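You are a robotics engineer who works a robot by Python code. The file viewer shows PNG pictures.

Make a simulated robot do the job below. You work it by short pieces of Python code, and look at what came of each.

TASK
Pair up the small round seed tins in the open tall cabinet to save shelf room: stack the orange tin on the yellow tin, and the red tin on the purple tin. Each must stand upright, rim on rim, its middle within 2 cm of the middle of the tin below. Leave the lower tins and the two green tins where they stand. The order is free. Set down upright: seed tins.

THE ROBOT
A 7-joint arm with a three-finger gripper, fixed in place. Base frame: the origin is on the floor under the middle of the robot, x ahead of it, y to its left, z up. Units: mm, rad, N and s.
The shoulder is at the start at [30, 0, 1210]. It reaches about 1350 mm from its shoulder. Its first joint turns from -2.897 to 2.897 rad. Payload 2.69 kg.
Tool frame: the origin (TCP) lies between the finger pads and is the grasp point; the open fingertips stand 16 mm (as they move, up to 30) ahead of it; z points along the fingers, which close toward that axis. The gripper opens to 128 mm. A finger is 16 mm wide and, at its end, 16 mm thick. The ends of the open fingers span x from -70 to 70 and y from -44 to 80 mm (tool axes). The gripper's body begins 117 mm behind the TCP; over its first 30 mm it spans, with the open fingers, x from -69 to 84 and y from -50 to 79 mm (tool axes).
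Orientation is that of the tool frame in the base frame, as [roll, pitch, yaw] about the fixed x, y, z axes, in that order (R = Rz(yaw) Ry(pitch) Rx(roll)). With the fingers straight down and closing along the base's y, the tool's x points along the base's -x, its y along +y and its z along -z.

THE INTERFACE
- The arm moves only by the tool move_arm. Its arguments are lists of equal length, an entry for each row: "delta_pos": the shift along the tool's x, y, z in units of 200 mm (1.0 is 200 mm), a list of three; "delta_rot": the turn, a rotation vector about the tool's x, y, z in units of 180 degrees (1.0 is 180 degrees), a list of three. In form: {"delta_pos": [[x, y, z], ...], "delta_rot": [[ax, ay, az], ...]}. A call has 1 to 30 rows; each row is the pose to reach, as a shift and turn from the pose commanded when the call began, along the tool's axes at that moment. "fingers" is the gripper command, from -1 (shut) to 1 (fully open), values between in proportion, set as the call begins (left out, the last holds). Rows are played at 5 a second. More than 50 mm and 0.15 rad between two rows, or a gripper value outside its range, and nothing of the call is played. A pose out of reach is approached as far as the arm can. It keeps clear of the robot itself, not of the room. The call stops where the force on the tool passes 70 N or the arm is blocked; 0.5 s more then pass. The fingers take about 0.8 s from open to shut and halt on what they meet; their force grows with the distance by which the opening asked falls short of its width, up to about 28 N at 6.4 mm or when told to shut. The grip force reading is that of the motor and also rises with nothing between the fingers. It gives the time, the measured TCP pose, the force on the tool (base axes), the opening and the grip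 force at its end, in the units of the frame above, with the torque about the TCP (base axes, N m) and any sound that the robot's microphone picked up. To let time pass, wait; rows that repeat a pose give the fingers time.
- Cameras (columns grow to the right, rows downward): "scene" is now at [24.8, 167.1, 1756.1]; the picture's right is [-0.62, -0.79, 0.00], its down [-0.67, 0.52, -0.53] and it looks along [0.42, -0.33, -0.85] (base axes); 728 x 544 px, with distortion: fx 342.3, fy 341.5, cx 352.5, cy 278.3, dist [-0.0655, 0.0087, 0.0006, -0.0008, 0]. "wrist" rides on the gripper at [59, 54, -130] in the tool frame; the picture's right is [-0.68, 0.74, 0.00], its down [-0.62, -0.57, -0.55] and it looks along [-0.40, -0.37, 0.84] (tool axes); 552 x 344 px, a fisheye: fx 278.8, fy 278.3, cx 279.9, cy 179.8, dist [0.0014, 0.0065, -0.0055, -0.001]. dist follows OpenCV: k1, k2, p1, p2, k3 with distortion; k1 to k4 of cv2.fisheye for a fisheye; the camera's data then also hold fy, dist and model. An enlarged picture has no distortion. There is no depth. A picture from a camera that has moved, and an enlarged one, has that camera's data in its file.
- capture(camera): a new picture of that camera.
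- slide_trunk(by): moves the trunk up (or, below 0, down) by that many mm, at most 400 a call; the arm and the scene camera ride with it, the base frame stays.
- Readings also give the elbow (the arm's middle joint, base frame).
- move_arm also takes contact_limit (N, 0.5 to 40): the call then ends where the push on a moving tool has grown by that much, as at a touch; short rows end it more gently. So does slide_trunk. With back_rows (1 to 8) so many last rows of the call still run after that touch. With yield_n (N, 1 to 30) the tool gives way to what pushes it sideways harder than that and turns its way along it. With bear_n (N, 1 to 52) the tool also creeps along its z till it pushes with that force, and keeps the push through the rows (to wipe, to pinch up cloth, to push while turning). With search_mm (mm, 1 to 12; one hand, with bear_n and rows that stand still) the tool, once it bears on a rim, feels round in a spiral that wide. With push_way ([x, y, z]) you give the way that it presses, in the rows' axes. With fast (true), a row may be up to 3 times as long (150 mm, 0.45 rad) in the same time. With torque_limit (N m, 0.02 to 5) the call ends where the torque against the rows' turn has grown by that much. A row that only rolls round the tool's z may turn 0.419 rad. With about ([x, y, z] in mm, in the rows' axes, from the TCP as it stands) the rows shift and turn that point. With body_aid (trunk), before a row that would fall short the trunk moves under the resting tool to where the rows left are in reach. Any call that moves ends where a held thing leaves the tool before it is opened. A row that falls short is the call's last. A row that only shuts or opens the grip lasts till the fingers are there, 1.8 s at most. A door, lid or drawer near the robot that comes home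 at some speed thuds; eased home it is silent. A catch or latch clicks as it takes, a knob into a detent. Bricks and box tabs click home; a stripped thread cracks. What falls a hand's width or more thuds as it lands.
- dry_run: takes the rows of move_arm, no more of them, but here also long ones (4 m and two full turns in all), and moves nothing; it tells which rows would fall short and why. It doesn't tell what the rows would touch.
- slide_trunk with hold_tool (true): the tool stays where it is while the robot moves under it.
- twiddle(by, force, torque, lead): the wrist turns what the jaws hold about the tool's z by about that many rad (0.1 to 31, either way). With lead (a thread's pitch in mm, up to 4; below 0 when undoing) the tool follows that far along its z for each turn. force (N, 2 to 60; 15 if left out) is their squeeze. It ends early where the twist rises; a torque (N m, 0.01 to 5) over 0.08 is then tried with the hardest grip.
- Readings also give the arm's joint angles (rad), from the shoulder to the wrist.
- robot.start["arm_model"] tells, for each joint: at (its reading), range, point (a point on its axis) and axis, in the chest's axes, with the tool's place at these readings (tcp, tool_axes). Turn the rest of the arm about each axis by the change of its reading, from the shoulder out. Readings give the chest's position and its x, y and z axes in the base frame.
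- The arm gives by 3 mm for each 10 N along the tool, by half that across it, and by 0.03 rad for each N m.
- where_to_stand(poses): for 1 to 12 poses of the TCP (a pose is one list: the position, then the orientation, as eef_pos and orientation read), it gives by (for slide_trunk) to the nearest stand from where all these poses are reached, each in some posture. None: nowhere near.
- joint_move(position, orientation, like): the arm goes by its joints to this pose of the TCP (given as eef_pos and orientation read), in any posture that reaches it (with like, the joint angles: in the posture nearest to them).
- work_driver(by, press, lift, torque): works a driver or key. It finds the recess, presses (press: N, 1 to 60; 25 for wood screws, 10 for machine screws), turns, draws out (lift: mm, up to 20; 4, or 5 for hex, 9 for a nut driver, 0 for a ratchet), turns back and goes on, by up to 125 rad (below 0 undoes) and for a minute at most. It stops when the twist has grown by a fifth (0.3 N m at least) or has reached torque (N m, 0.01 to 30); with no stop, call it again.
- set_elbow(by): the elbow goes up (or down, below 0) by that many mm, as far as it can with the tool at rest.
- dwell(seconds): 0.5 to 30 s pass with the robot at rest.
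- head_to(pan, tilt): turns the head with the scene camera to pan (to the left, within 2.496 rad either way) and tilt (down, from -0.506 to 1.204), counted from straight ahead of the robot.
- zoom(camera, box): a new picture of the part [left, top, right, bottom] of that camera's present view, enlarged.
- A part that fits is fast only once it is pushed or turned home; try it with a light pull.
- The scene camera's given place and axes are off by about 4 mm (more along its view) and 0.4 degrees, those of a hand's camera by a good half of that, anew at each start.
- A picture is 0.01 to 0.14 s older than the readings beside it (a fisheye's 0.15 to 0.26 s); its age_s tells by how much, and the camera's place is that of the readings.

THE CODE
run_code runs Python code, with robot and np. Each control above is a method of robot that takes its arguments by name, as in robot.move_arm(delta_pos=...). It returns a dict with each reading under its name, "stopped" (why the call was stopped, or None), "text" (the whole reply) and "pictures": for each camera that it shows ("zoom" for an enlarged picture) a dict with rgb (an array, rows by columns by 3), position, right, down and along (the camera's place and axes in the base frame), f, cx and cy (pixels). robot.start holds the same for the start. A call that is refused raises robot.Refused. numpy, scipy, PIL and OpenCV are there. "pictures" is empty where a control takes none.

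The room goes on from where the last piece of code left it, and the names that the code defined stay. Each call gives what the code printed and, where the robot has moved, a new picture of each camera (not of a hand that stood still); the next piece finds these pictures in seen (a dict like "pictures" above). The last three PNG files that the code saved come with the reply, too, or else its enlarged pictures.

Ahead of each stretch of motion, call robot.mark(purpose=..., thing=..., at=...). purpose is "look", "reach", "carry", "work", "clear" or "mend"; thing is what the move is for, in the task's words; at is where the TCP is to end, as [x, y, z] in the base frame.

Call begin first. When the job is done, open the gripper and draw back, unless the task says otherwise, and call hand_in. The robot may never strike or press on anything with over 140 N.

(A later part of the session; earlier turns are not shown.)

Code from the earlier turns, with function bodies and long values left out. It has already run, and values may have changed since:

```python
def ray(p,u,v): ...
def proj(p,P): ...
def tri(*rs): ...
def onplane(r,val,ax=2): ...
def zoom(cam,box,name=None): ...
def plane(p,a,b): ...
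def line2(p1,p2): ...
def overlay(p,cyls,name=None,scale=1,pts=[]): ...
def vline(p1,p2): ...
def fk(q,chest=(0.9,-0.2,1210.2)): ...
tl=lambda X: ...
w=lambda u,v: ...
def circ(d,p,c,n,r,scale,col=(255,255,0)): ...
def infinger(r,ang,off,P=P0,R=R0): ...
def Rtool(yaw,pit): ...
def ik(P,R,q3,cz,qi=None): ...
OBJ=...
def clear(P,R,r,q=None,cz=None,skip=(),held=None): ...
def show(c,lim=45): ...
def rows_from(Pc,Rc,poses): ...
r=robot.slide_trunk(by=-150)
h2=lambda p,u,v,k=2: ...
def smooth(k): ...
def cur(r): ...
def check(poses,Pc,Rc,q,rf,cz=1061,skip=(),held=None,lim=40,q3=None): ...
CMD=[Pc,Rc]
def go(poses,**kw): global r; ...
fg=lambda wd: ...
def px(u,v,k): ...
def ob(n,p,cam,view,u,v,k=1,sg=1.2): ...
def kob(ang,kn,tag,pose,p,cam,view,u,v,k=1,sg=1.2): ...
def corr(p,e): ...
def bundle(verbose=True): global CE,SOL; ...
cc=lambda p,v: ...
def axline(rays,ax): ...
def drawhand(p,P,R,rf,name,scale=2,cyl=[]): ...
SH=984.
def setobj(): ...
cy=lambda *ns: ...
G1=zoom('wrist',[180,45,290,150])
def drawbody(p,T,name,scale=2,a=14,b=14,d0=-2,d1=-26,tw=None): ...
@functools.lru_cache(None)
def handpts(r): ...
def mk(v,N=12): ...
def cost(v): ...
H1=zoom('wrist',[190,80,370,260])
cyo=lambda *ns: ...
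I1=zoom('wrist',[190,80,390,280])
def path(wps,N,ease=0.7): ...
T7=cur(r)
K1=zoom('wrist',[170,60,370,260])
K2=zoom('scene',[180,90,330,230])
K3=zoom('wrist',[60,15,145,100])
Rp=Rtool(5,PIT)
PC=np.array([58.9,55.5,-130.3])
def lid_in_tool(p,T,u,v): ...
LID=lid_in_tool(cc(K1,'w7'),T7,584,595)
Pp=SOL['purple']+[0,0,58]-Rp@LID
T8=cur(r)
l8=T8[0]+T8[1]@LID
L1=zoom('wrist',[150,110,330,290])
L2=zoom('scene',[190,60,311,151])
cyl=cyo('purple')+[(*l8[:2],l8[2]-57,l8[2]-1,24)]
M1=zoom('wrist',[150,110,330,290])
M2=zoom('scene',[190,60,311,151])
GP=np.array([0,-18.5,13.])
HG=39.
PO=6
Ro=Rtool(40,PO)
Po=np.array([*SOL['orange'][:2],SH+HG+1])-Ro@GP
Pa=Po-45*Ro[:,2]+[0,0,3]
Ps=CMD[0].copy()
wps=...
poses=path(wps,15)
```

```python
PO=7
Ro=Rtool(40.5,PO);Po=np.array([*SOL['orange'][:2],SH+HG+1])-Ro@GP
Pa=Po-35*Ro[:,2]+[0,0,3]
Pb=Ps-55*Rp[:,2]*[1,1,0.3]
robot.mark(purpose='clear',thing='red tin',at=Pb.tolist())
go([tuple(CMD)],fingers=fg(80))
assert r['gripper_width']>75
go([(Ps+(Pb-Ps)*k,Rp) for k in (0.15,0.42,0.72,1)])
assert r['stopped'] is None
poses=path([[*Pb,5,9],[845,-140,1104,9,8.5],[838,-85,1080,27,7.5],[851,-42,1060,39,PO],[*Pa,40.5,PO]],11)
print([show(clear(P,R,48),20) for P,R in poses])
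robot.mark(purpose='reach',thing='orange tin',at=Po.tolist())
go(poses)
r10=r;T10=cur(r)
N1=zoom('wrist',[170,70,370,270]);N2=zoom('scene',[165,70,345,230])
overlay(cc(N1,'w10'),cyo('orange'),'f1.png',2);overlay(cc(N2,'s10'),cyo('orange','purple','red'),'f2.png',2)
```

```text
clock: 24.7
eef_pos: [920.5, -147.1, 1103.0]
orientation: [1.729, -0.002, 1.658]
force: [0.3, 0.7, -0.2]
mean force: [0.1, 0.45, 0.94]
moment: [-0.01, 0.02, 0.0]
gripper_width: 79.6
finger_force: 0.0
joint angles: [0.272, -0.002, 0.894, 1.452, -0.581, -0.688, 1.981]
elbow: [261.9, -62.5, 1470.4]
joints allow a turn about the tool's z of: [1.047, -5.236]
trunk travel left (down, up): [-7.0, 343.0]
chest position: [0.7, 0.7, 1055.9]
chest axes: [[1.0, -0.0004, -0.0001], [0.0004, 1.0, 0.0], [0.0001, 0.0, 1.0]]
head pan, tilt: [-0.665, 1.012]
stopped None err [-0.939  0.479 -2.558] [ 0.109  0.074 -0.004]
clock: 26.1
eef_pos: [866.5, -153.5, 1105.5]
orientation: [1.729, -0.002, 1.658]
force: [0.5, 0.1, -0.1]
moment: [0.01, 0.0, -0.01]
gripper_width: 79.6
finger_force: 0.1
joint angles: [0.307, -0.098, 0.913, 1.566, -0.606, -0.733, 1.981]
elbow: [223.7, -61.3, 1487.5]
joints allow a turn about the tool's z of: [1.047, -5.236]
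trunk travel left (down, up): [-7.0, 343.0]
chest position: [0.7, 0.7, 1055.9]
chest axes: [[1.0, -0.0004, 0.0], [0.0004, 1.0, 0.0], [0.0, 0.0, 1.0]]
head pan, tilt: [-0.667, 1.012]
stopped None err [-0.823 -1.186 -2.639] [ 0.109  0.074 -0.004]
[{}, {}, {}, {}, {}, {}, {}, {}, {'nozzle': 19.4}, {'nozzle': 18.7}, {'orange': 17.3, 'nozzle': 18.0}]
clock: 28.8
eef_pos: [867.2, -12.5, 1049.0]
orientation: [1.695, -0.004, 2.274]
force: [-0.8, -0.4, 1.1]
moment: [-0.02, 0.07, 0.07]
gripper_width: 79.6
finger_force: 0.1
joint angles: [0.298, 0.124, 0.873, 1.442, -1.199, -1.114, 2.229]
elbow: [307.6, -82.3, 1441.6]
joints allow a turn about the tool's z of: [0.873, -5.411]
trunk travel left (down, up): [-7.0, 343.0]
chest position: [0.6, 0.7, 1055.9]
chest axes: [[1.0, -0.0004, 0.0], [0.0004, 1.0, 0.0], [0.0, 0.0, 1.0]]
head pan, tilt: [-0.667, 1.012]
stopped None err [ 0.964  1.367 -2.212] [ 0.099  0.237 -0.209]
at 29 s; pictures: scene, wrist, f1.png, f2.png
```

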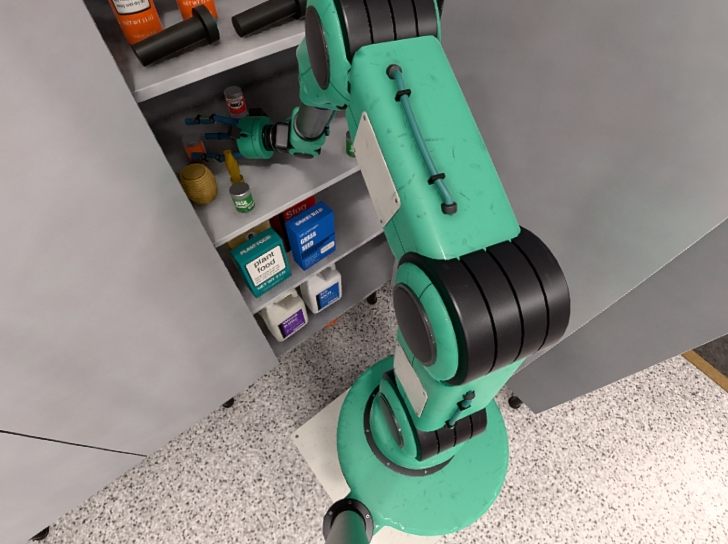

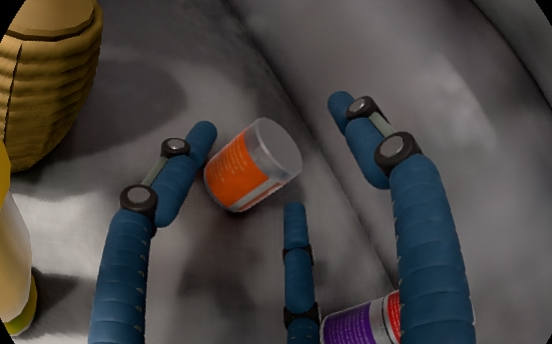

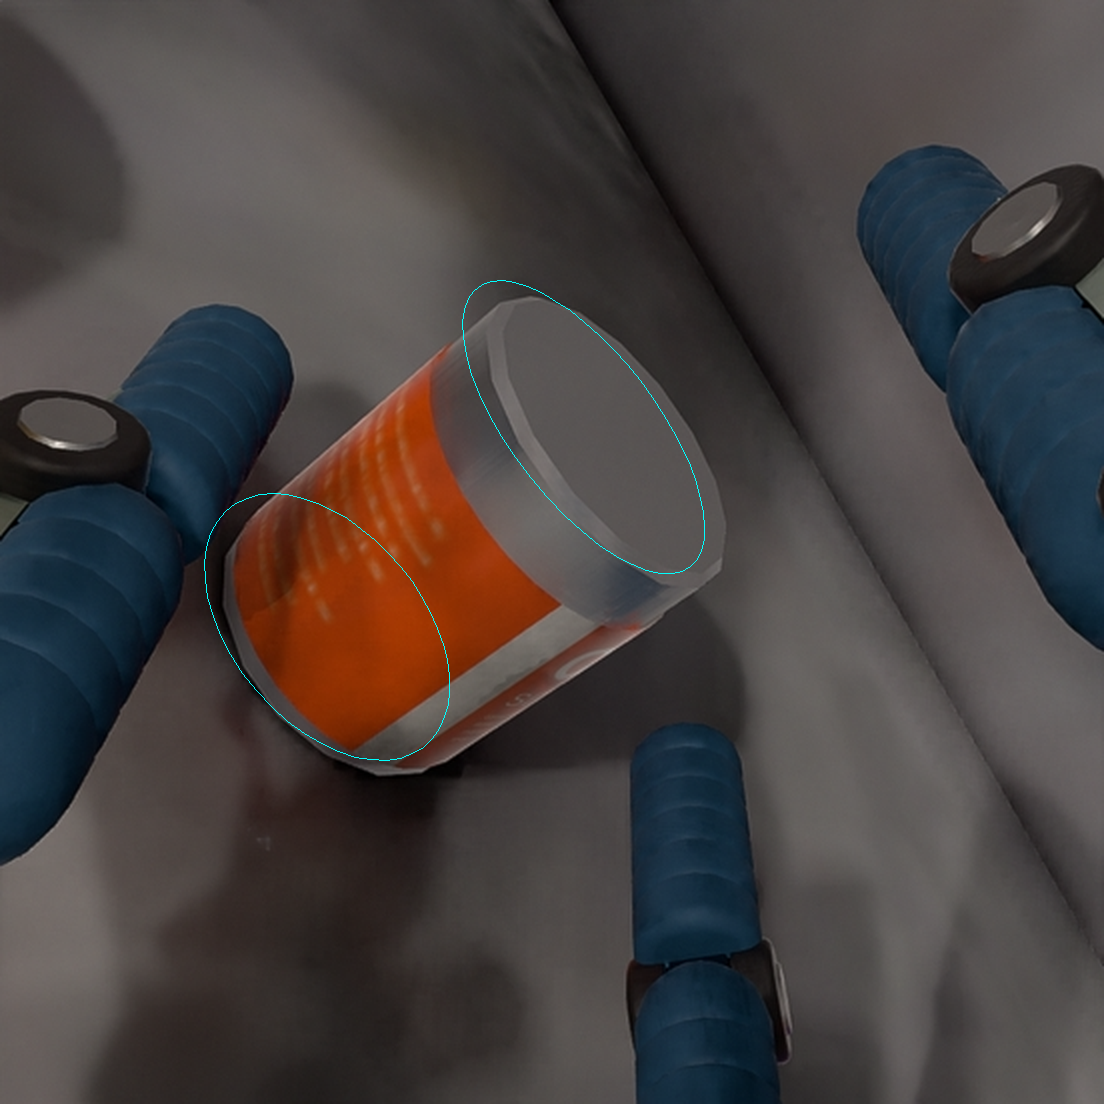

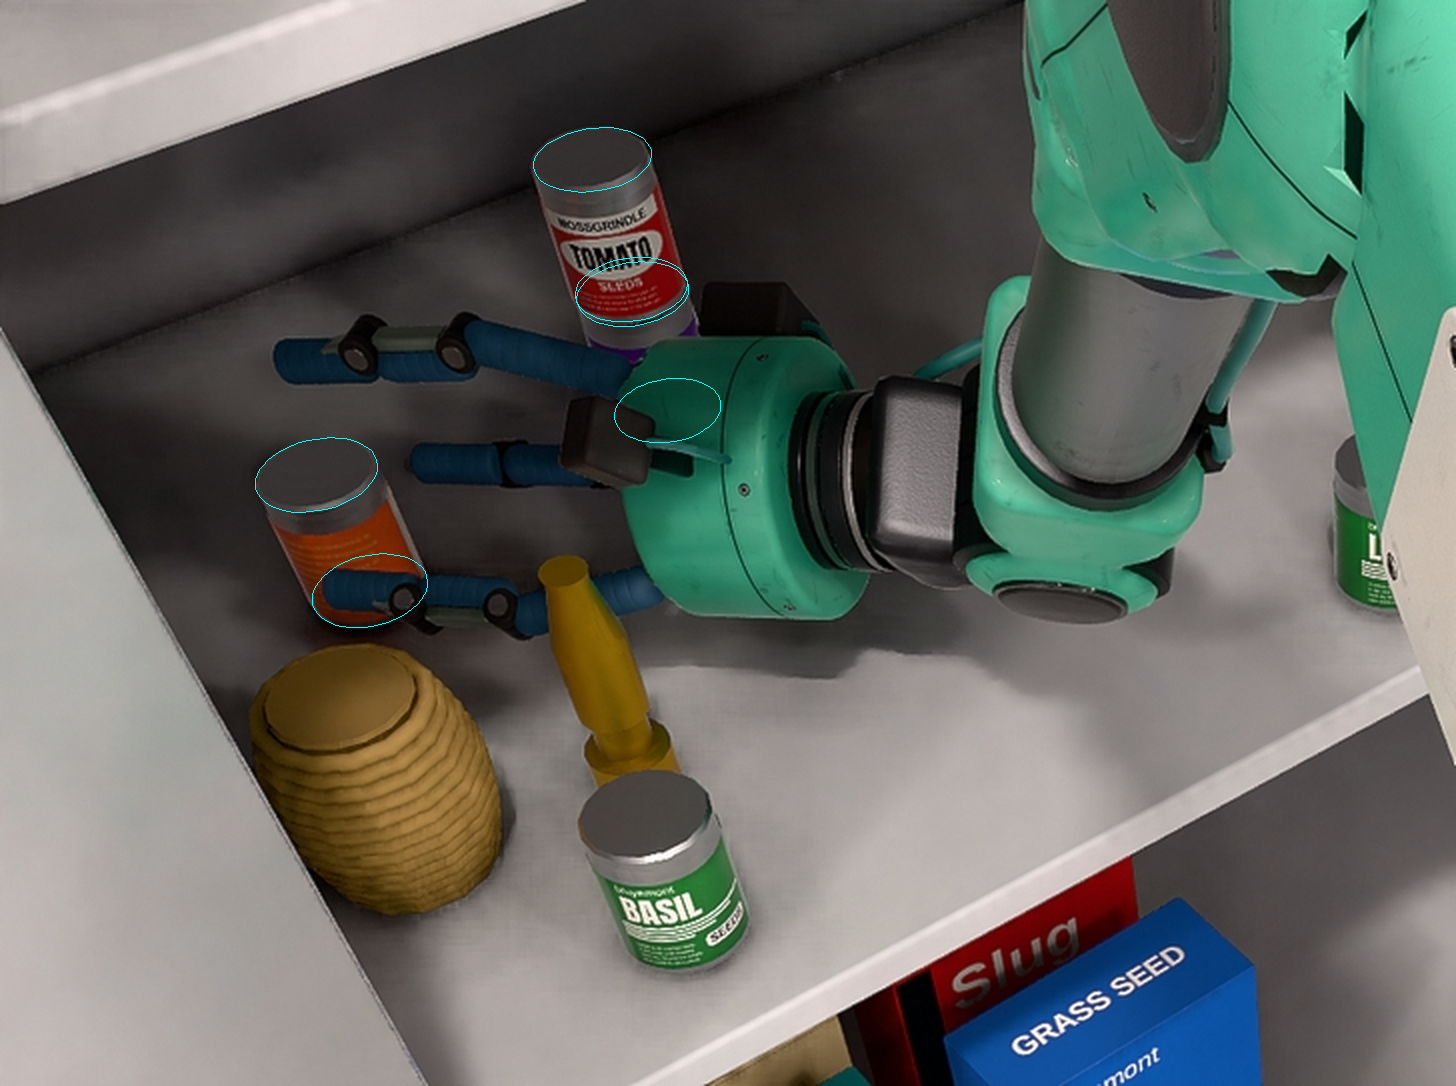

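```python
cN1=cc(N1,'w10');print(T10[1].T@(cN1['position']-T10[0]))
d=h2(cN1,611,437)[1];O=onplane((T10[0]+T10[1]@PC,d),1042);O2=onplane(h2(cN1,611,437),1042)
rel=T10[1].T@((O+O2)/2+[0,0,HG-58]-T10[0]);print(O,O2,rel)
dd=rel-np.array([0,-18.5,13.]);print(dd)
assert abs(dd[0])<5 and 28<dd[2]<40
Ps=CMD[0].copy()
poses=[(Ps+Ro@(dd*[smooth(k*1.8),k,k]),Ro) for k in (0.15,0.4,0.68,0.9,1)]
check(poses,*CMD,r['joint angles'],48,cz=1056)
robot.mark(purpose='reach',thing='orange tin',at=poses[-1][0].tolist())
go(poses)
T11=cur(r)
O1=zoom('wrist',[170,70,370,270]);OBJ['orange'][:2]=((O+O2)/2)[:2]
overlay(cc(O1,'w11'),cyo('orange'),'f1.png',2)
```

```text
[  58.829   56.421 -130.531]
[ 900.241   12.347 1042.   ] [ 902.175   12.928 1042.   ] [ -2.921 -20.561  45.09 ]
[-2.921 -2.061 32.09 ]
0 [ 870.  -11. 1050.] 5 0.000 [ 0.3   0.13  0.87  1.43 -1.2  -1.12  2.23] True {'orange': 14.4, 'nozzle': 17.1, 'shelf': 28.5, 'upper': 37.1, 'twine': 39.0}
1 [ 877.   -7. 1049.] 8 0.000 [ 0.29  0.14  0.87  1.42 -1.19 -1.11  2.23] True {'orange': 9.5, 'nozzle': 17.9, 'shelf': 27.0, 'upper': 33.2, 'twine': 39.7}
2 [ 884.   -2. 1047.] 9 0.000 [ 0.28  0.15  0.87  1.4  -1.19 -1.1   2.23] True {'orange': 6.8, 'nozzle': 18.6, 'shelf': 25.4, 'upper': 29.6}
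3 [ 890.    2. 1046.] 7 0.000 [ 0.27  0.16  0.87  1.39 -1.18 -1.09  2.23] True {'orange': 6.4, 'nozzle': 18.6, 'shelf': 24.0, 'upper': 26.7}
4 [ 892.    4. 1045.] 3 0.000 [ 0.26  0.16  0.87  1.39 -1.18 -1.09  2.23] True {'orange': 6.4, 'nozzle': 18.8, 'shelf': 23.5, 'upper': 25.4}
clock: 30.4
eef_pos: [891.1, 5.5, 1041.2]
orientation: [1.695, -0.004, 2.272]
force: [-0.3, -0.8, -0.5]
moment: [0.0, 0.0, 0.0]
gripper_width: 79.6
finger_force: 0.0
joint angles: [0.262, 0.157, 0.88, 1.386, -1.173, -1.086, 2.234]
elbow: [324.8, -81.3, 1430.5]
joints allow a turn about the tool's z of: [0.873, -5.411]
trunk travel left (down, up): [-7.0, 343.0]
chest position: [0.7, 0.7, 1055.9]
chest axes: [[1.0, -0.0004, -0.0001], [0.0004, 1.0, 0.0], [0.0001, 0.0, 1.0]]
head pan, tilt: [-0.667, 1.012]
stopped None err [-1.063  1.066 -4.055] [ 0.099  0.237 -0.324]
at 30 s; pictures: scene, wrist, f1.png
```

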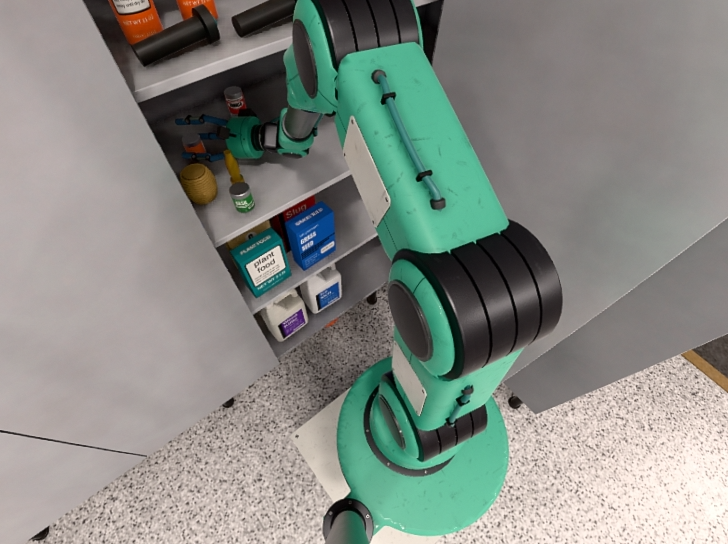

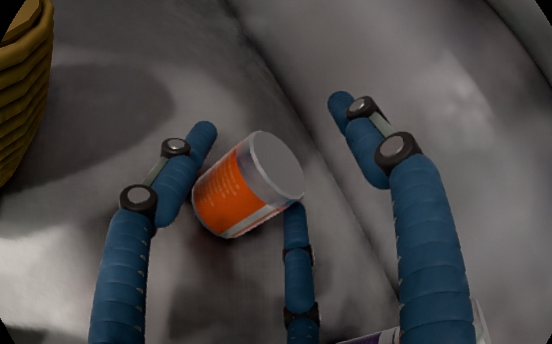

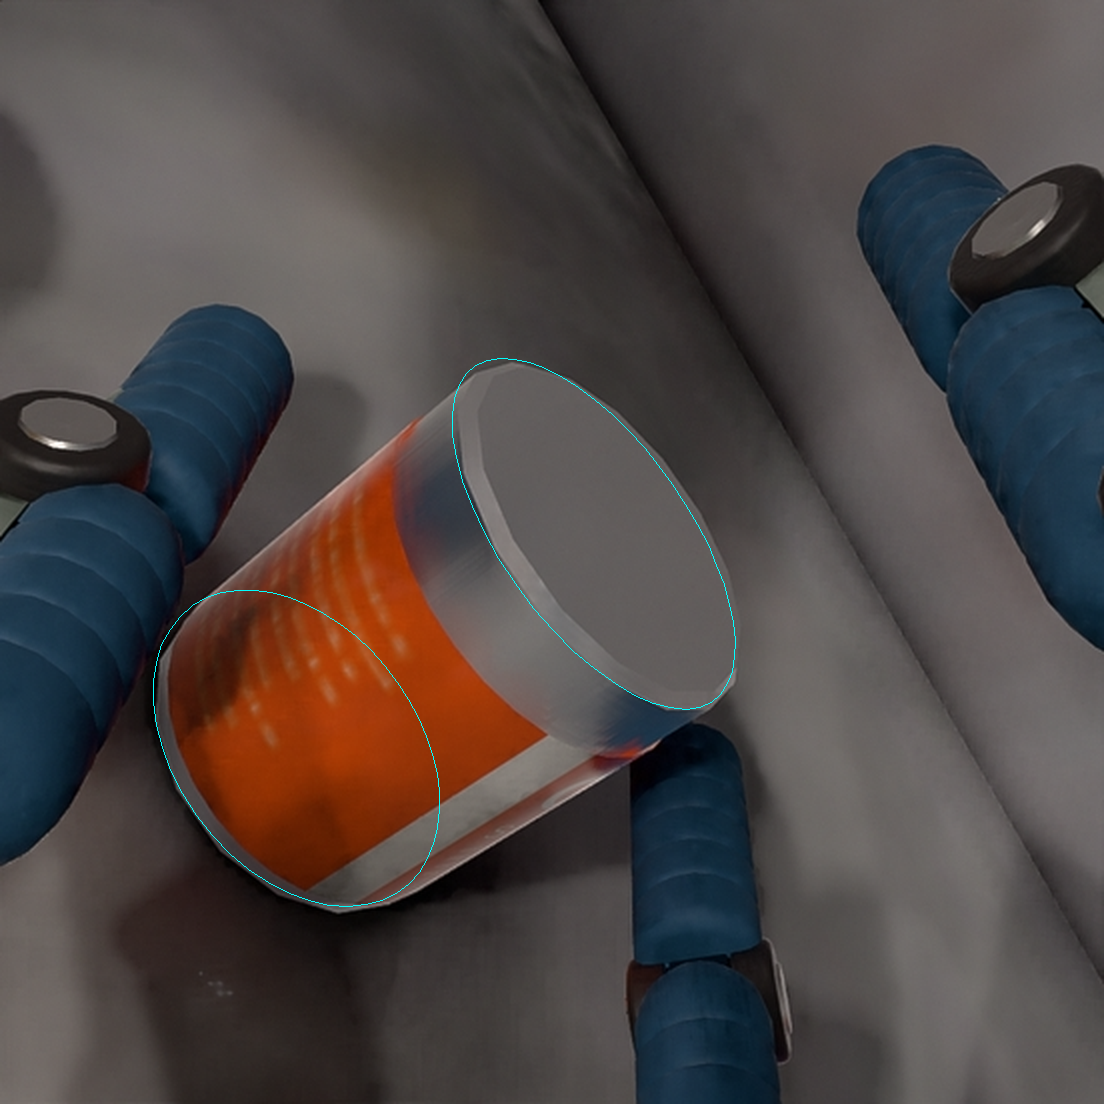

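```python
go([tuple(CMD)],fingers=fg(48))
T12=cur(r)
Q1=zoom('wrist',[170,70,370,270]);overlay(cc(Q1,'w12'),cyo('orange'),'f1.png',2)
GP=np.array([0,-17.5,13.]);HG=39.5
Ry=Rtool(-18,PO);Py=SOL['yellow']+[0,0,HG]-Ry@GP;print(Py)
Ps=CMD[0].copy()
wps=[[*Ps,40.5,PO],[885,-4,1056,40.5,PO],[842,-55,1075,39,PO],[812,-125,1102,27,PO],[765,-240,1124,5,PO],[705,-370,1124,-14,PO],[*(Py+[1,0,11]),-18,PO]]
poses=path(wps,21)
check(poses,*CMD,r['joint angles'],35,cz=1056,skip=('orange',),held=HG,q3=0.85)
```

```text
clock: 35.6
eef_pos: [891.2, 5.5, 1041.5]
orientation: [1.695, -0.005, 2.272]
force: [0.0, -0.8, 1.3]
mean force: [0.16, -0.01, 0.72]
moment: [0.02, -0.01, -0.02]
gripper_width: 53.7
finger_force: 16.5
joint angles: [0.262, 0.157, 0.878, 1.386, -1.173, -1.086, 2.236]
elbow: [324.8, -81.3, 1430.5]
joints allow a turn about the tool's z of: [0.873, -5.411]
trunk travel left (down, up): [-7.0, 343.0]
chest position: [0.7, 0.7, 1055.9]
chest axes: [[1.0, -0.0004, -0.0001], [0.0004, 1.0, 0.0], [0.0001, 0.0, 1.0]]
head pan, tilt: [-0.665, 1.012]
stopped None err [-0.963  1.066 -3.755] [ 0.143  0.274 -0.324]
[ 690.689 -409.247 1100.46 ]
0 [ 888.   -1. 1053.] 10 0.000 [ 0.27  0.16  0.85  1.41 -1.19 -1.1   2.24] True {'shelf': 10.3, 'nozzle': 19.6, 'upper': 25.3}
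1 [ 880.   -9. 1059.] 13 0.000 [ 0.29  0.14  0.85  1.42 -1.2  -1.1   2.25] True {'shelf': 16.9, 'nozzle': 21.2, 'upper': 28.8}
2 [ 868.  -22. 1065.] 18 0.004 [ 0.31  0.12  0.85  1.45 -1.22 -1.12  2.25] True {'shelf': 22.3, 'nozzle': 25.9, 'upper': 36.3}
3 [ 854.  -39. 1070.] 23 0.009 [ 0.34  0.1   0.85  1.47 -1.23 -1.13  2.25] True {'shelf': 27.3, 'nozzle': 30.0}
4 [ 841.  -58. 1076.] 24 0.015 [ 0.37  0.07  0.85  1.5  -1.25 -1.14  2.25] True {'nozzle': 31.6, 'shelf': 33.5}
5 [ 830.  -79. 1085.] 25 0.046 [ 0.4   0.04  0.85  1.53 -1.23 -1.13  2.25] True {'nozzle': 39.7}
6 [ 821. -102. 1094.] 27 0.081 [ 0.42 -0.    0.85  1.57 -1.18 -1.09  2.23] True {}
7 [ 811. -127. 1103.] 28 0.086 [ 0.44 -0.04  0.85  1.61 -1.12 -1.05  2.21] True {}
8 [ 801. -153. 1109.] 29 0.085 [ 0.46 -0.08  0.85  1.65 -1.06 -1.02  2.18] True {}
9 [ 790. -179. 1116.] 29 0.092 [ 0.48 -0.11  0.85  1.69 -0.99 -0.98  2.15] True {}
10 [ 779. -206. 1121.] 29 0.092 [ 0.5  -0.14  0.85  1.72 -0.91 -0.94  2.12] True {}
11 [ 768. -233. 1124.] 29 0.086 [ 0.52 -0.16  0.85  1.74 -0.83 -0.91  2.08] True {}
12 [ 756. -259. 1124.] 29 0.077 [ 0.54 -0.18  0.85  1.76 -0.77 -0.88  2.04] True {}
13 [ 744. -285. 1124.] 29 0.072 [ 0.56 -0.19  0.85  1.78 -0.71 -0.87  2.01] True {}
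14 [ 732. -310. 1124.] 28 0.065 [ 0.58 -0.2   0.85  1.8  -0.65 -0.85  1.97] True {}
15 [ 721. -333. 1124.] 26 0.057 [ 0.61 -0.2   0.85  1.8  -0.61 -0.84  1.95] True {}
16 [ 711. -354. 1124.] 23 0.048 [ 0.63 -0.21  0.85  1.8  -0.57 -0.83  1.93] True {'yellow': 27.8}
17 [ 704. -373. 1124.] 20 0.039 [ 0.64 -0.21  0.85  1.8  -0.55 -0.82  1.91] True {'yellow': 23.4}
18 [ 698. -388. 1120.] 17 0.030 [ 0.66 -0.2   0.85  1.8  -0.53 -0.83  1.9 ] True {'yellow': 19.7}
19 [ 694. -401. 1115.] 14 0.021 [ 0.67 -0.18  0.85  1.8  -0.51 -0.83  1.89] True {'yellow': 14.6}
20 [ 692. -409. 1111.] 10 0.014 [ 0.68 -0.17  0.85  1.79 -0.51 -0.83  1.88] True {'yellow': 11.0, 'rdoor': 39.1}
at 36 s; pictures: scene, wrist, f1.png
```

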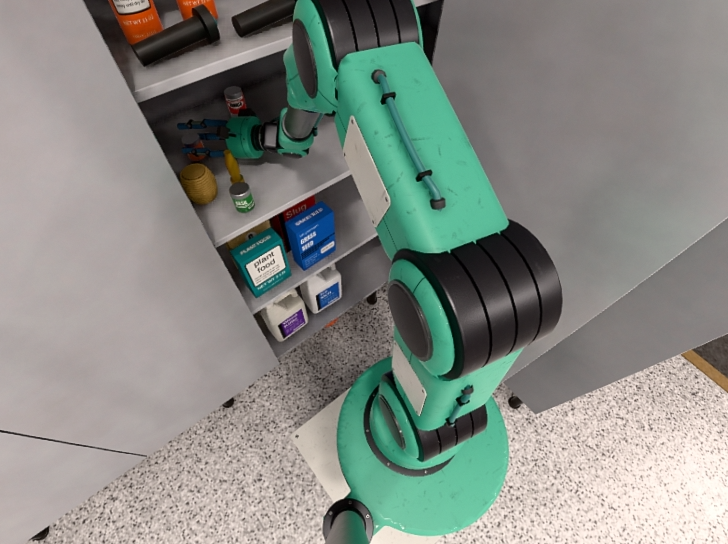

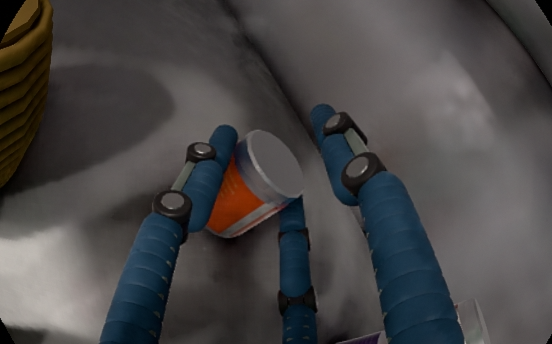

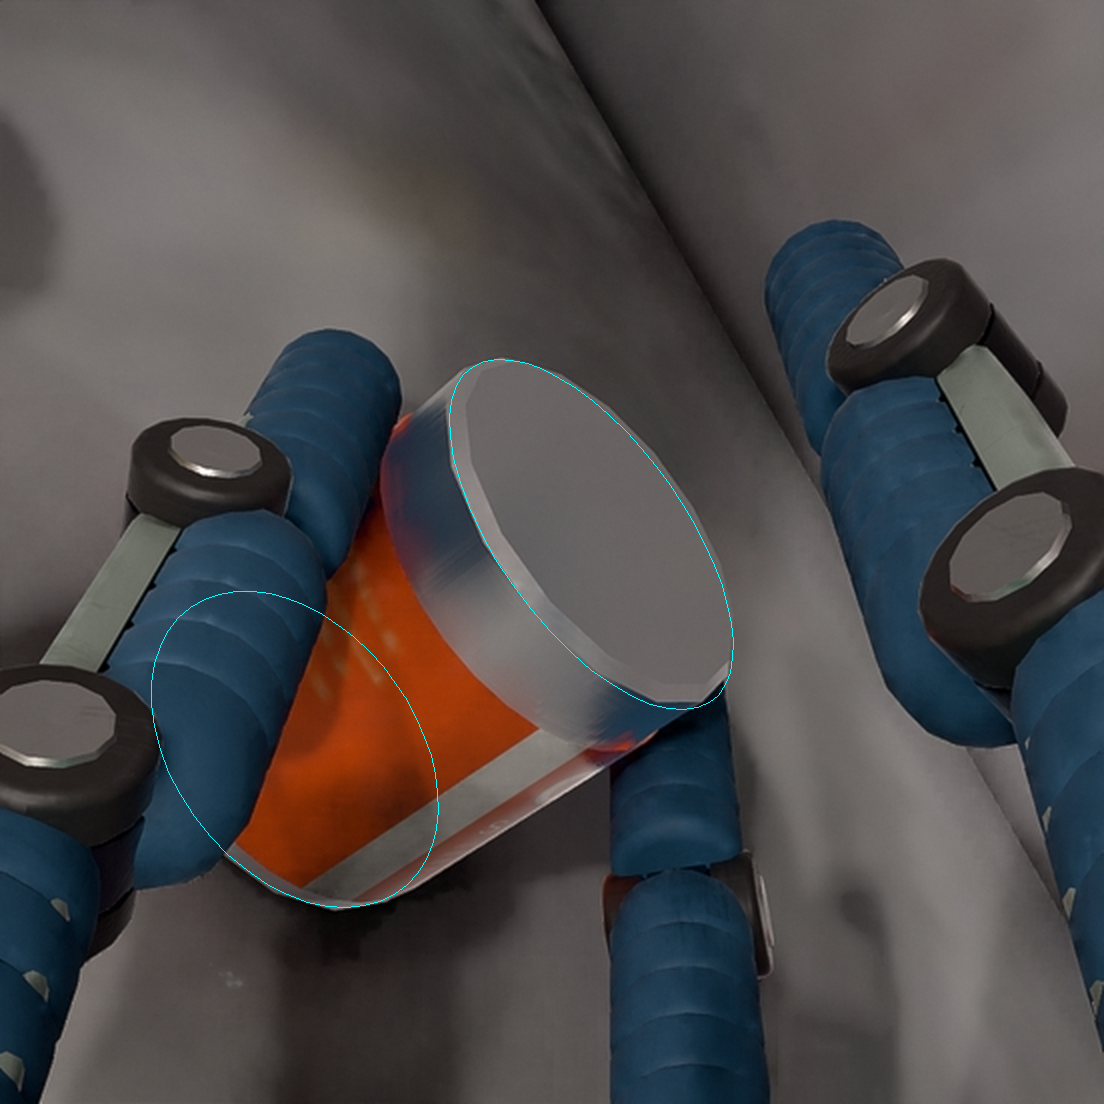

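```python
LID2=lid_in_tool(cc(Q1,'w12'),T12,595,523);print(LID2)
Ry=Rtool(-20,PO);Py=SOL['yellow']+[0,0,HG]-Ry@GP
wps[-1]=[*(Py+[0.5,0,14.5]),-20,PO];wps[-2][2]=1126;wps[-2][3]=-16
poses=path(wps,21)
robot.mark(purpose='carry',thing='orange tin',at=Py.tolist())
go(poses)
T13=cur(r);l13=T13[0]+T13[1]@LID2;print('lid',l13)
U1=zoom('wrist',[150,110,330,290]);U2=zoom('scene',[300,60,421,170])
cyl=cyo('yellow','lettuce')+[(*l13[:2],l13[2]-57,l13[2]-1,24)]
overlay(cc(U1,'w13'),cyl,'f1.png',2);overlay(cc(U2,'s13'),cyl,'f2.png',2)
overlay(cc(robot.capture(camera='wrist')['pictures']['wrist'],'w13'),cyl,'g1.png',2)
```

```text
[ 0.    -2.191 15.258]
clock: 40.4
eef_pos: [690.0, -407.9, 1113.7]
orientation: [1.7, -0.004, 1.219]
force: [0.7, -0.5, -0.3]
moment: [-0.03, 0.01, -0.01]
gripper_width: 53.7
finger_force: 16.8
joint angles: [0.665, -0.25, 0.939, 1.745, -0.447, -0.782, 1.862]
elbow: [142.6, -85.8, 1508.9]
joints allow a turn about the tool's z of: [1.047, -5.061]
trunk travel left (down, up): [-7.0, 343.0]
chest position: [0.7, 0.7, 1055.9]
chest axes: [[1.0, -0.0004, -0.0001], [0.0004, 1.0, 0.0], [0.0001, 0.0, 1.0]]
head pan, tilt: [-0.665, 1.012]
stopped None err [-1.311  0.992 -1.26 ] [ 0.354  0.3   -0.156]
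lid [ 703.945 -413.001 1109.561]
at 40 s; pictures: scene, wrist, f1.png, f2.png, g1.png
```

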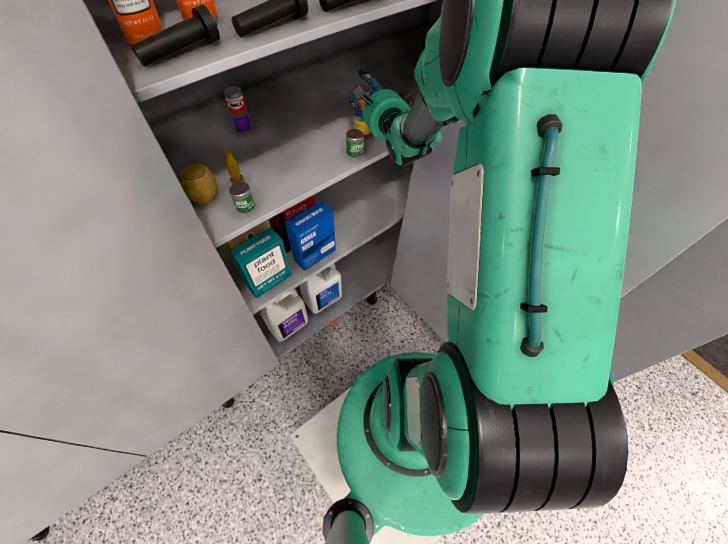

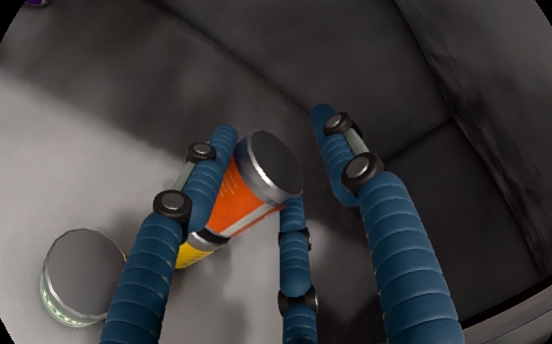

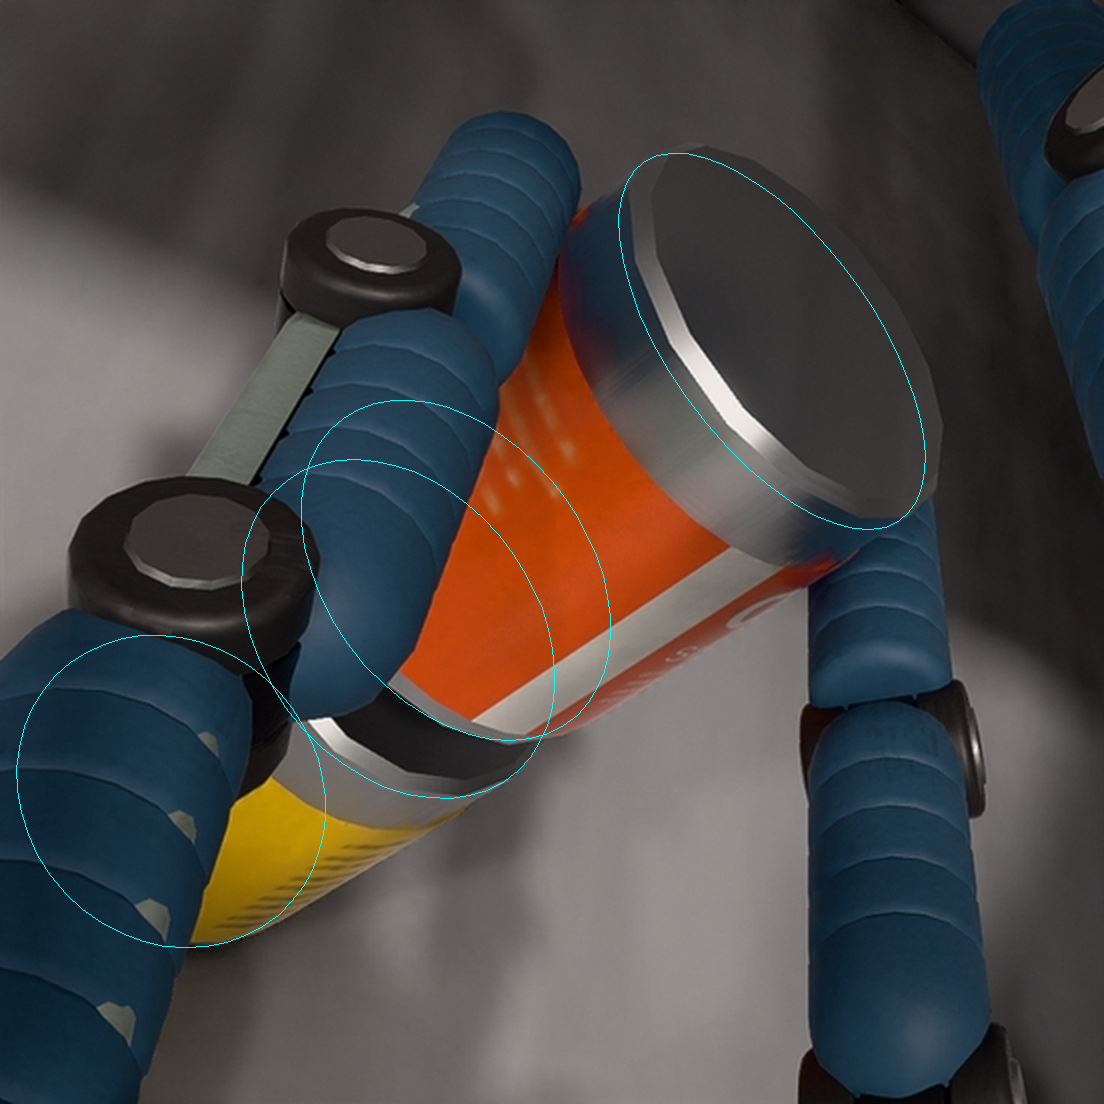

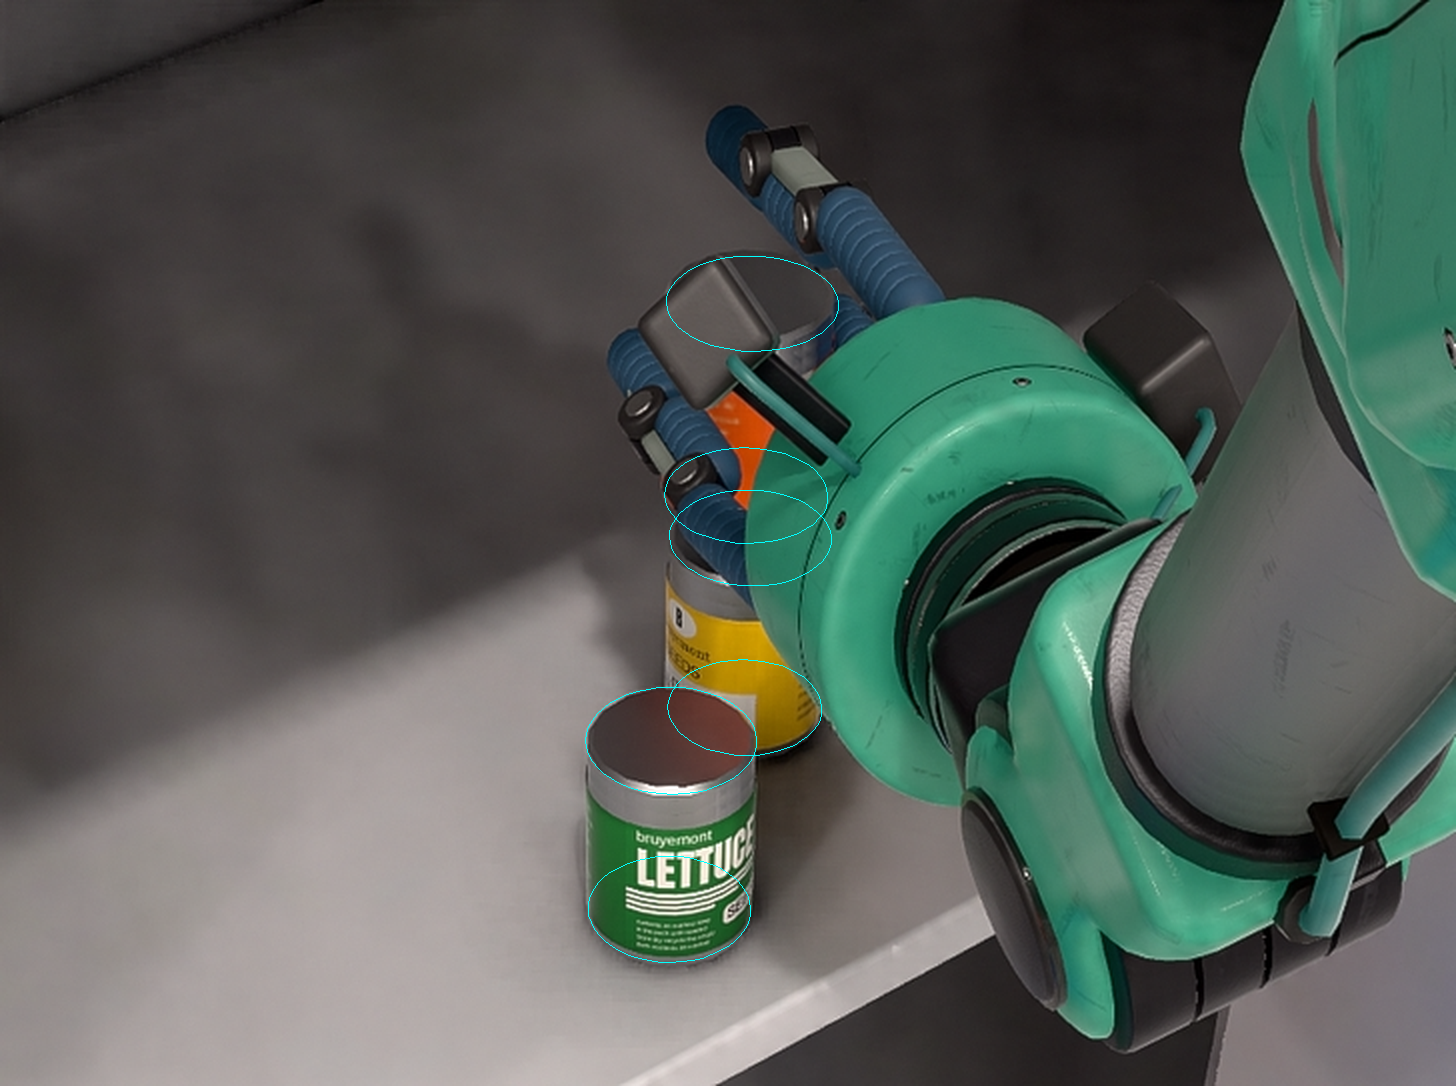

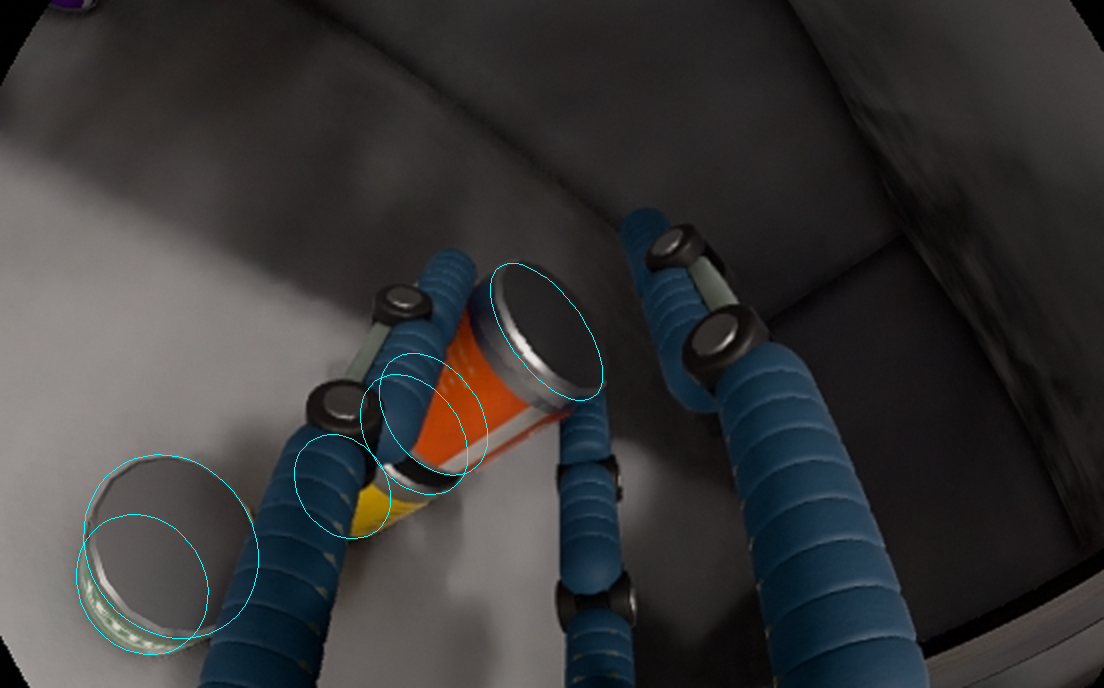

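```python
Ps=CMD[0].copy()
poses=[(Ps+[-2.5*min(1,dz/6),0.5*min(1,dz/6),-dz],Ry) for dz in (3,6,8,9.5,10.7,11.7,12.7)]
go(poses,contact_limit=2.5)
T14=cur(r)
V1=zoom('wrist',[150,110,330,290]);V2=zoom('scene',[300,60,421,170])
overlay(V1,[],'f1.png',2);overlay(V2,[],'f2.png',2)
```

```text
clock: 42.5
eef_pos: [687.2, -408.2, 1102.3]
orientation: [1.697, -0.007, 1.218]
force: [0.4, 0.4, 1.6]
moment: [0.04, -0.03, 0.0]
gripper_width: 53.7
finger_force: 16.4
joint angles: [0.665, -0.241, 0.951, 1.747, -0.44, -0.803, 1.85]
elbow: [145.3, -89.3, 1503.4]
joints allow a turn about the tool's z of: [1.222, -5.061]
trunk travel left (down, up): [-4.0, 346.0]
chest position: [0.6, 0.7, 1055.9]
chest axes: [[1.0, -0.0004, 0.0], [0.0004, 1.0, 0.0], [0.0, 0.0, 1.0]]
head pan, tilt: [-0.665, 1.012]
stopped in row 7: the force on the tool changed by as much as was asked; the commanded pose now lies on the row's line, as far along as the tool got
stopped stopped in row 7: the force on the tool changed by as much as was asked; the commanded pose now lies on the row's line, as far along as the tool got err [-1.611  0.192  0.04 ] [ 0.456  0.079 -0.213]
at 42 s; pictures: scene, wrist, f1.png, f2.png
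```

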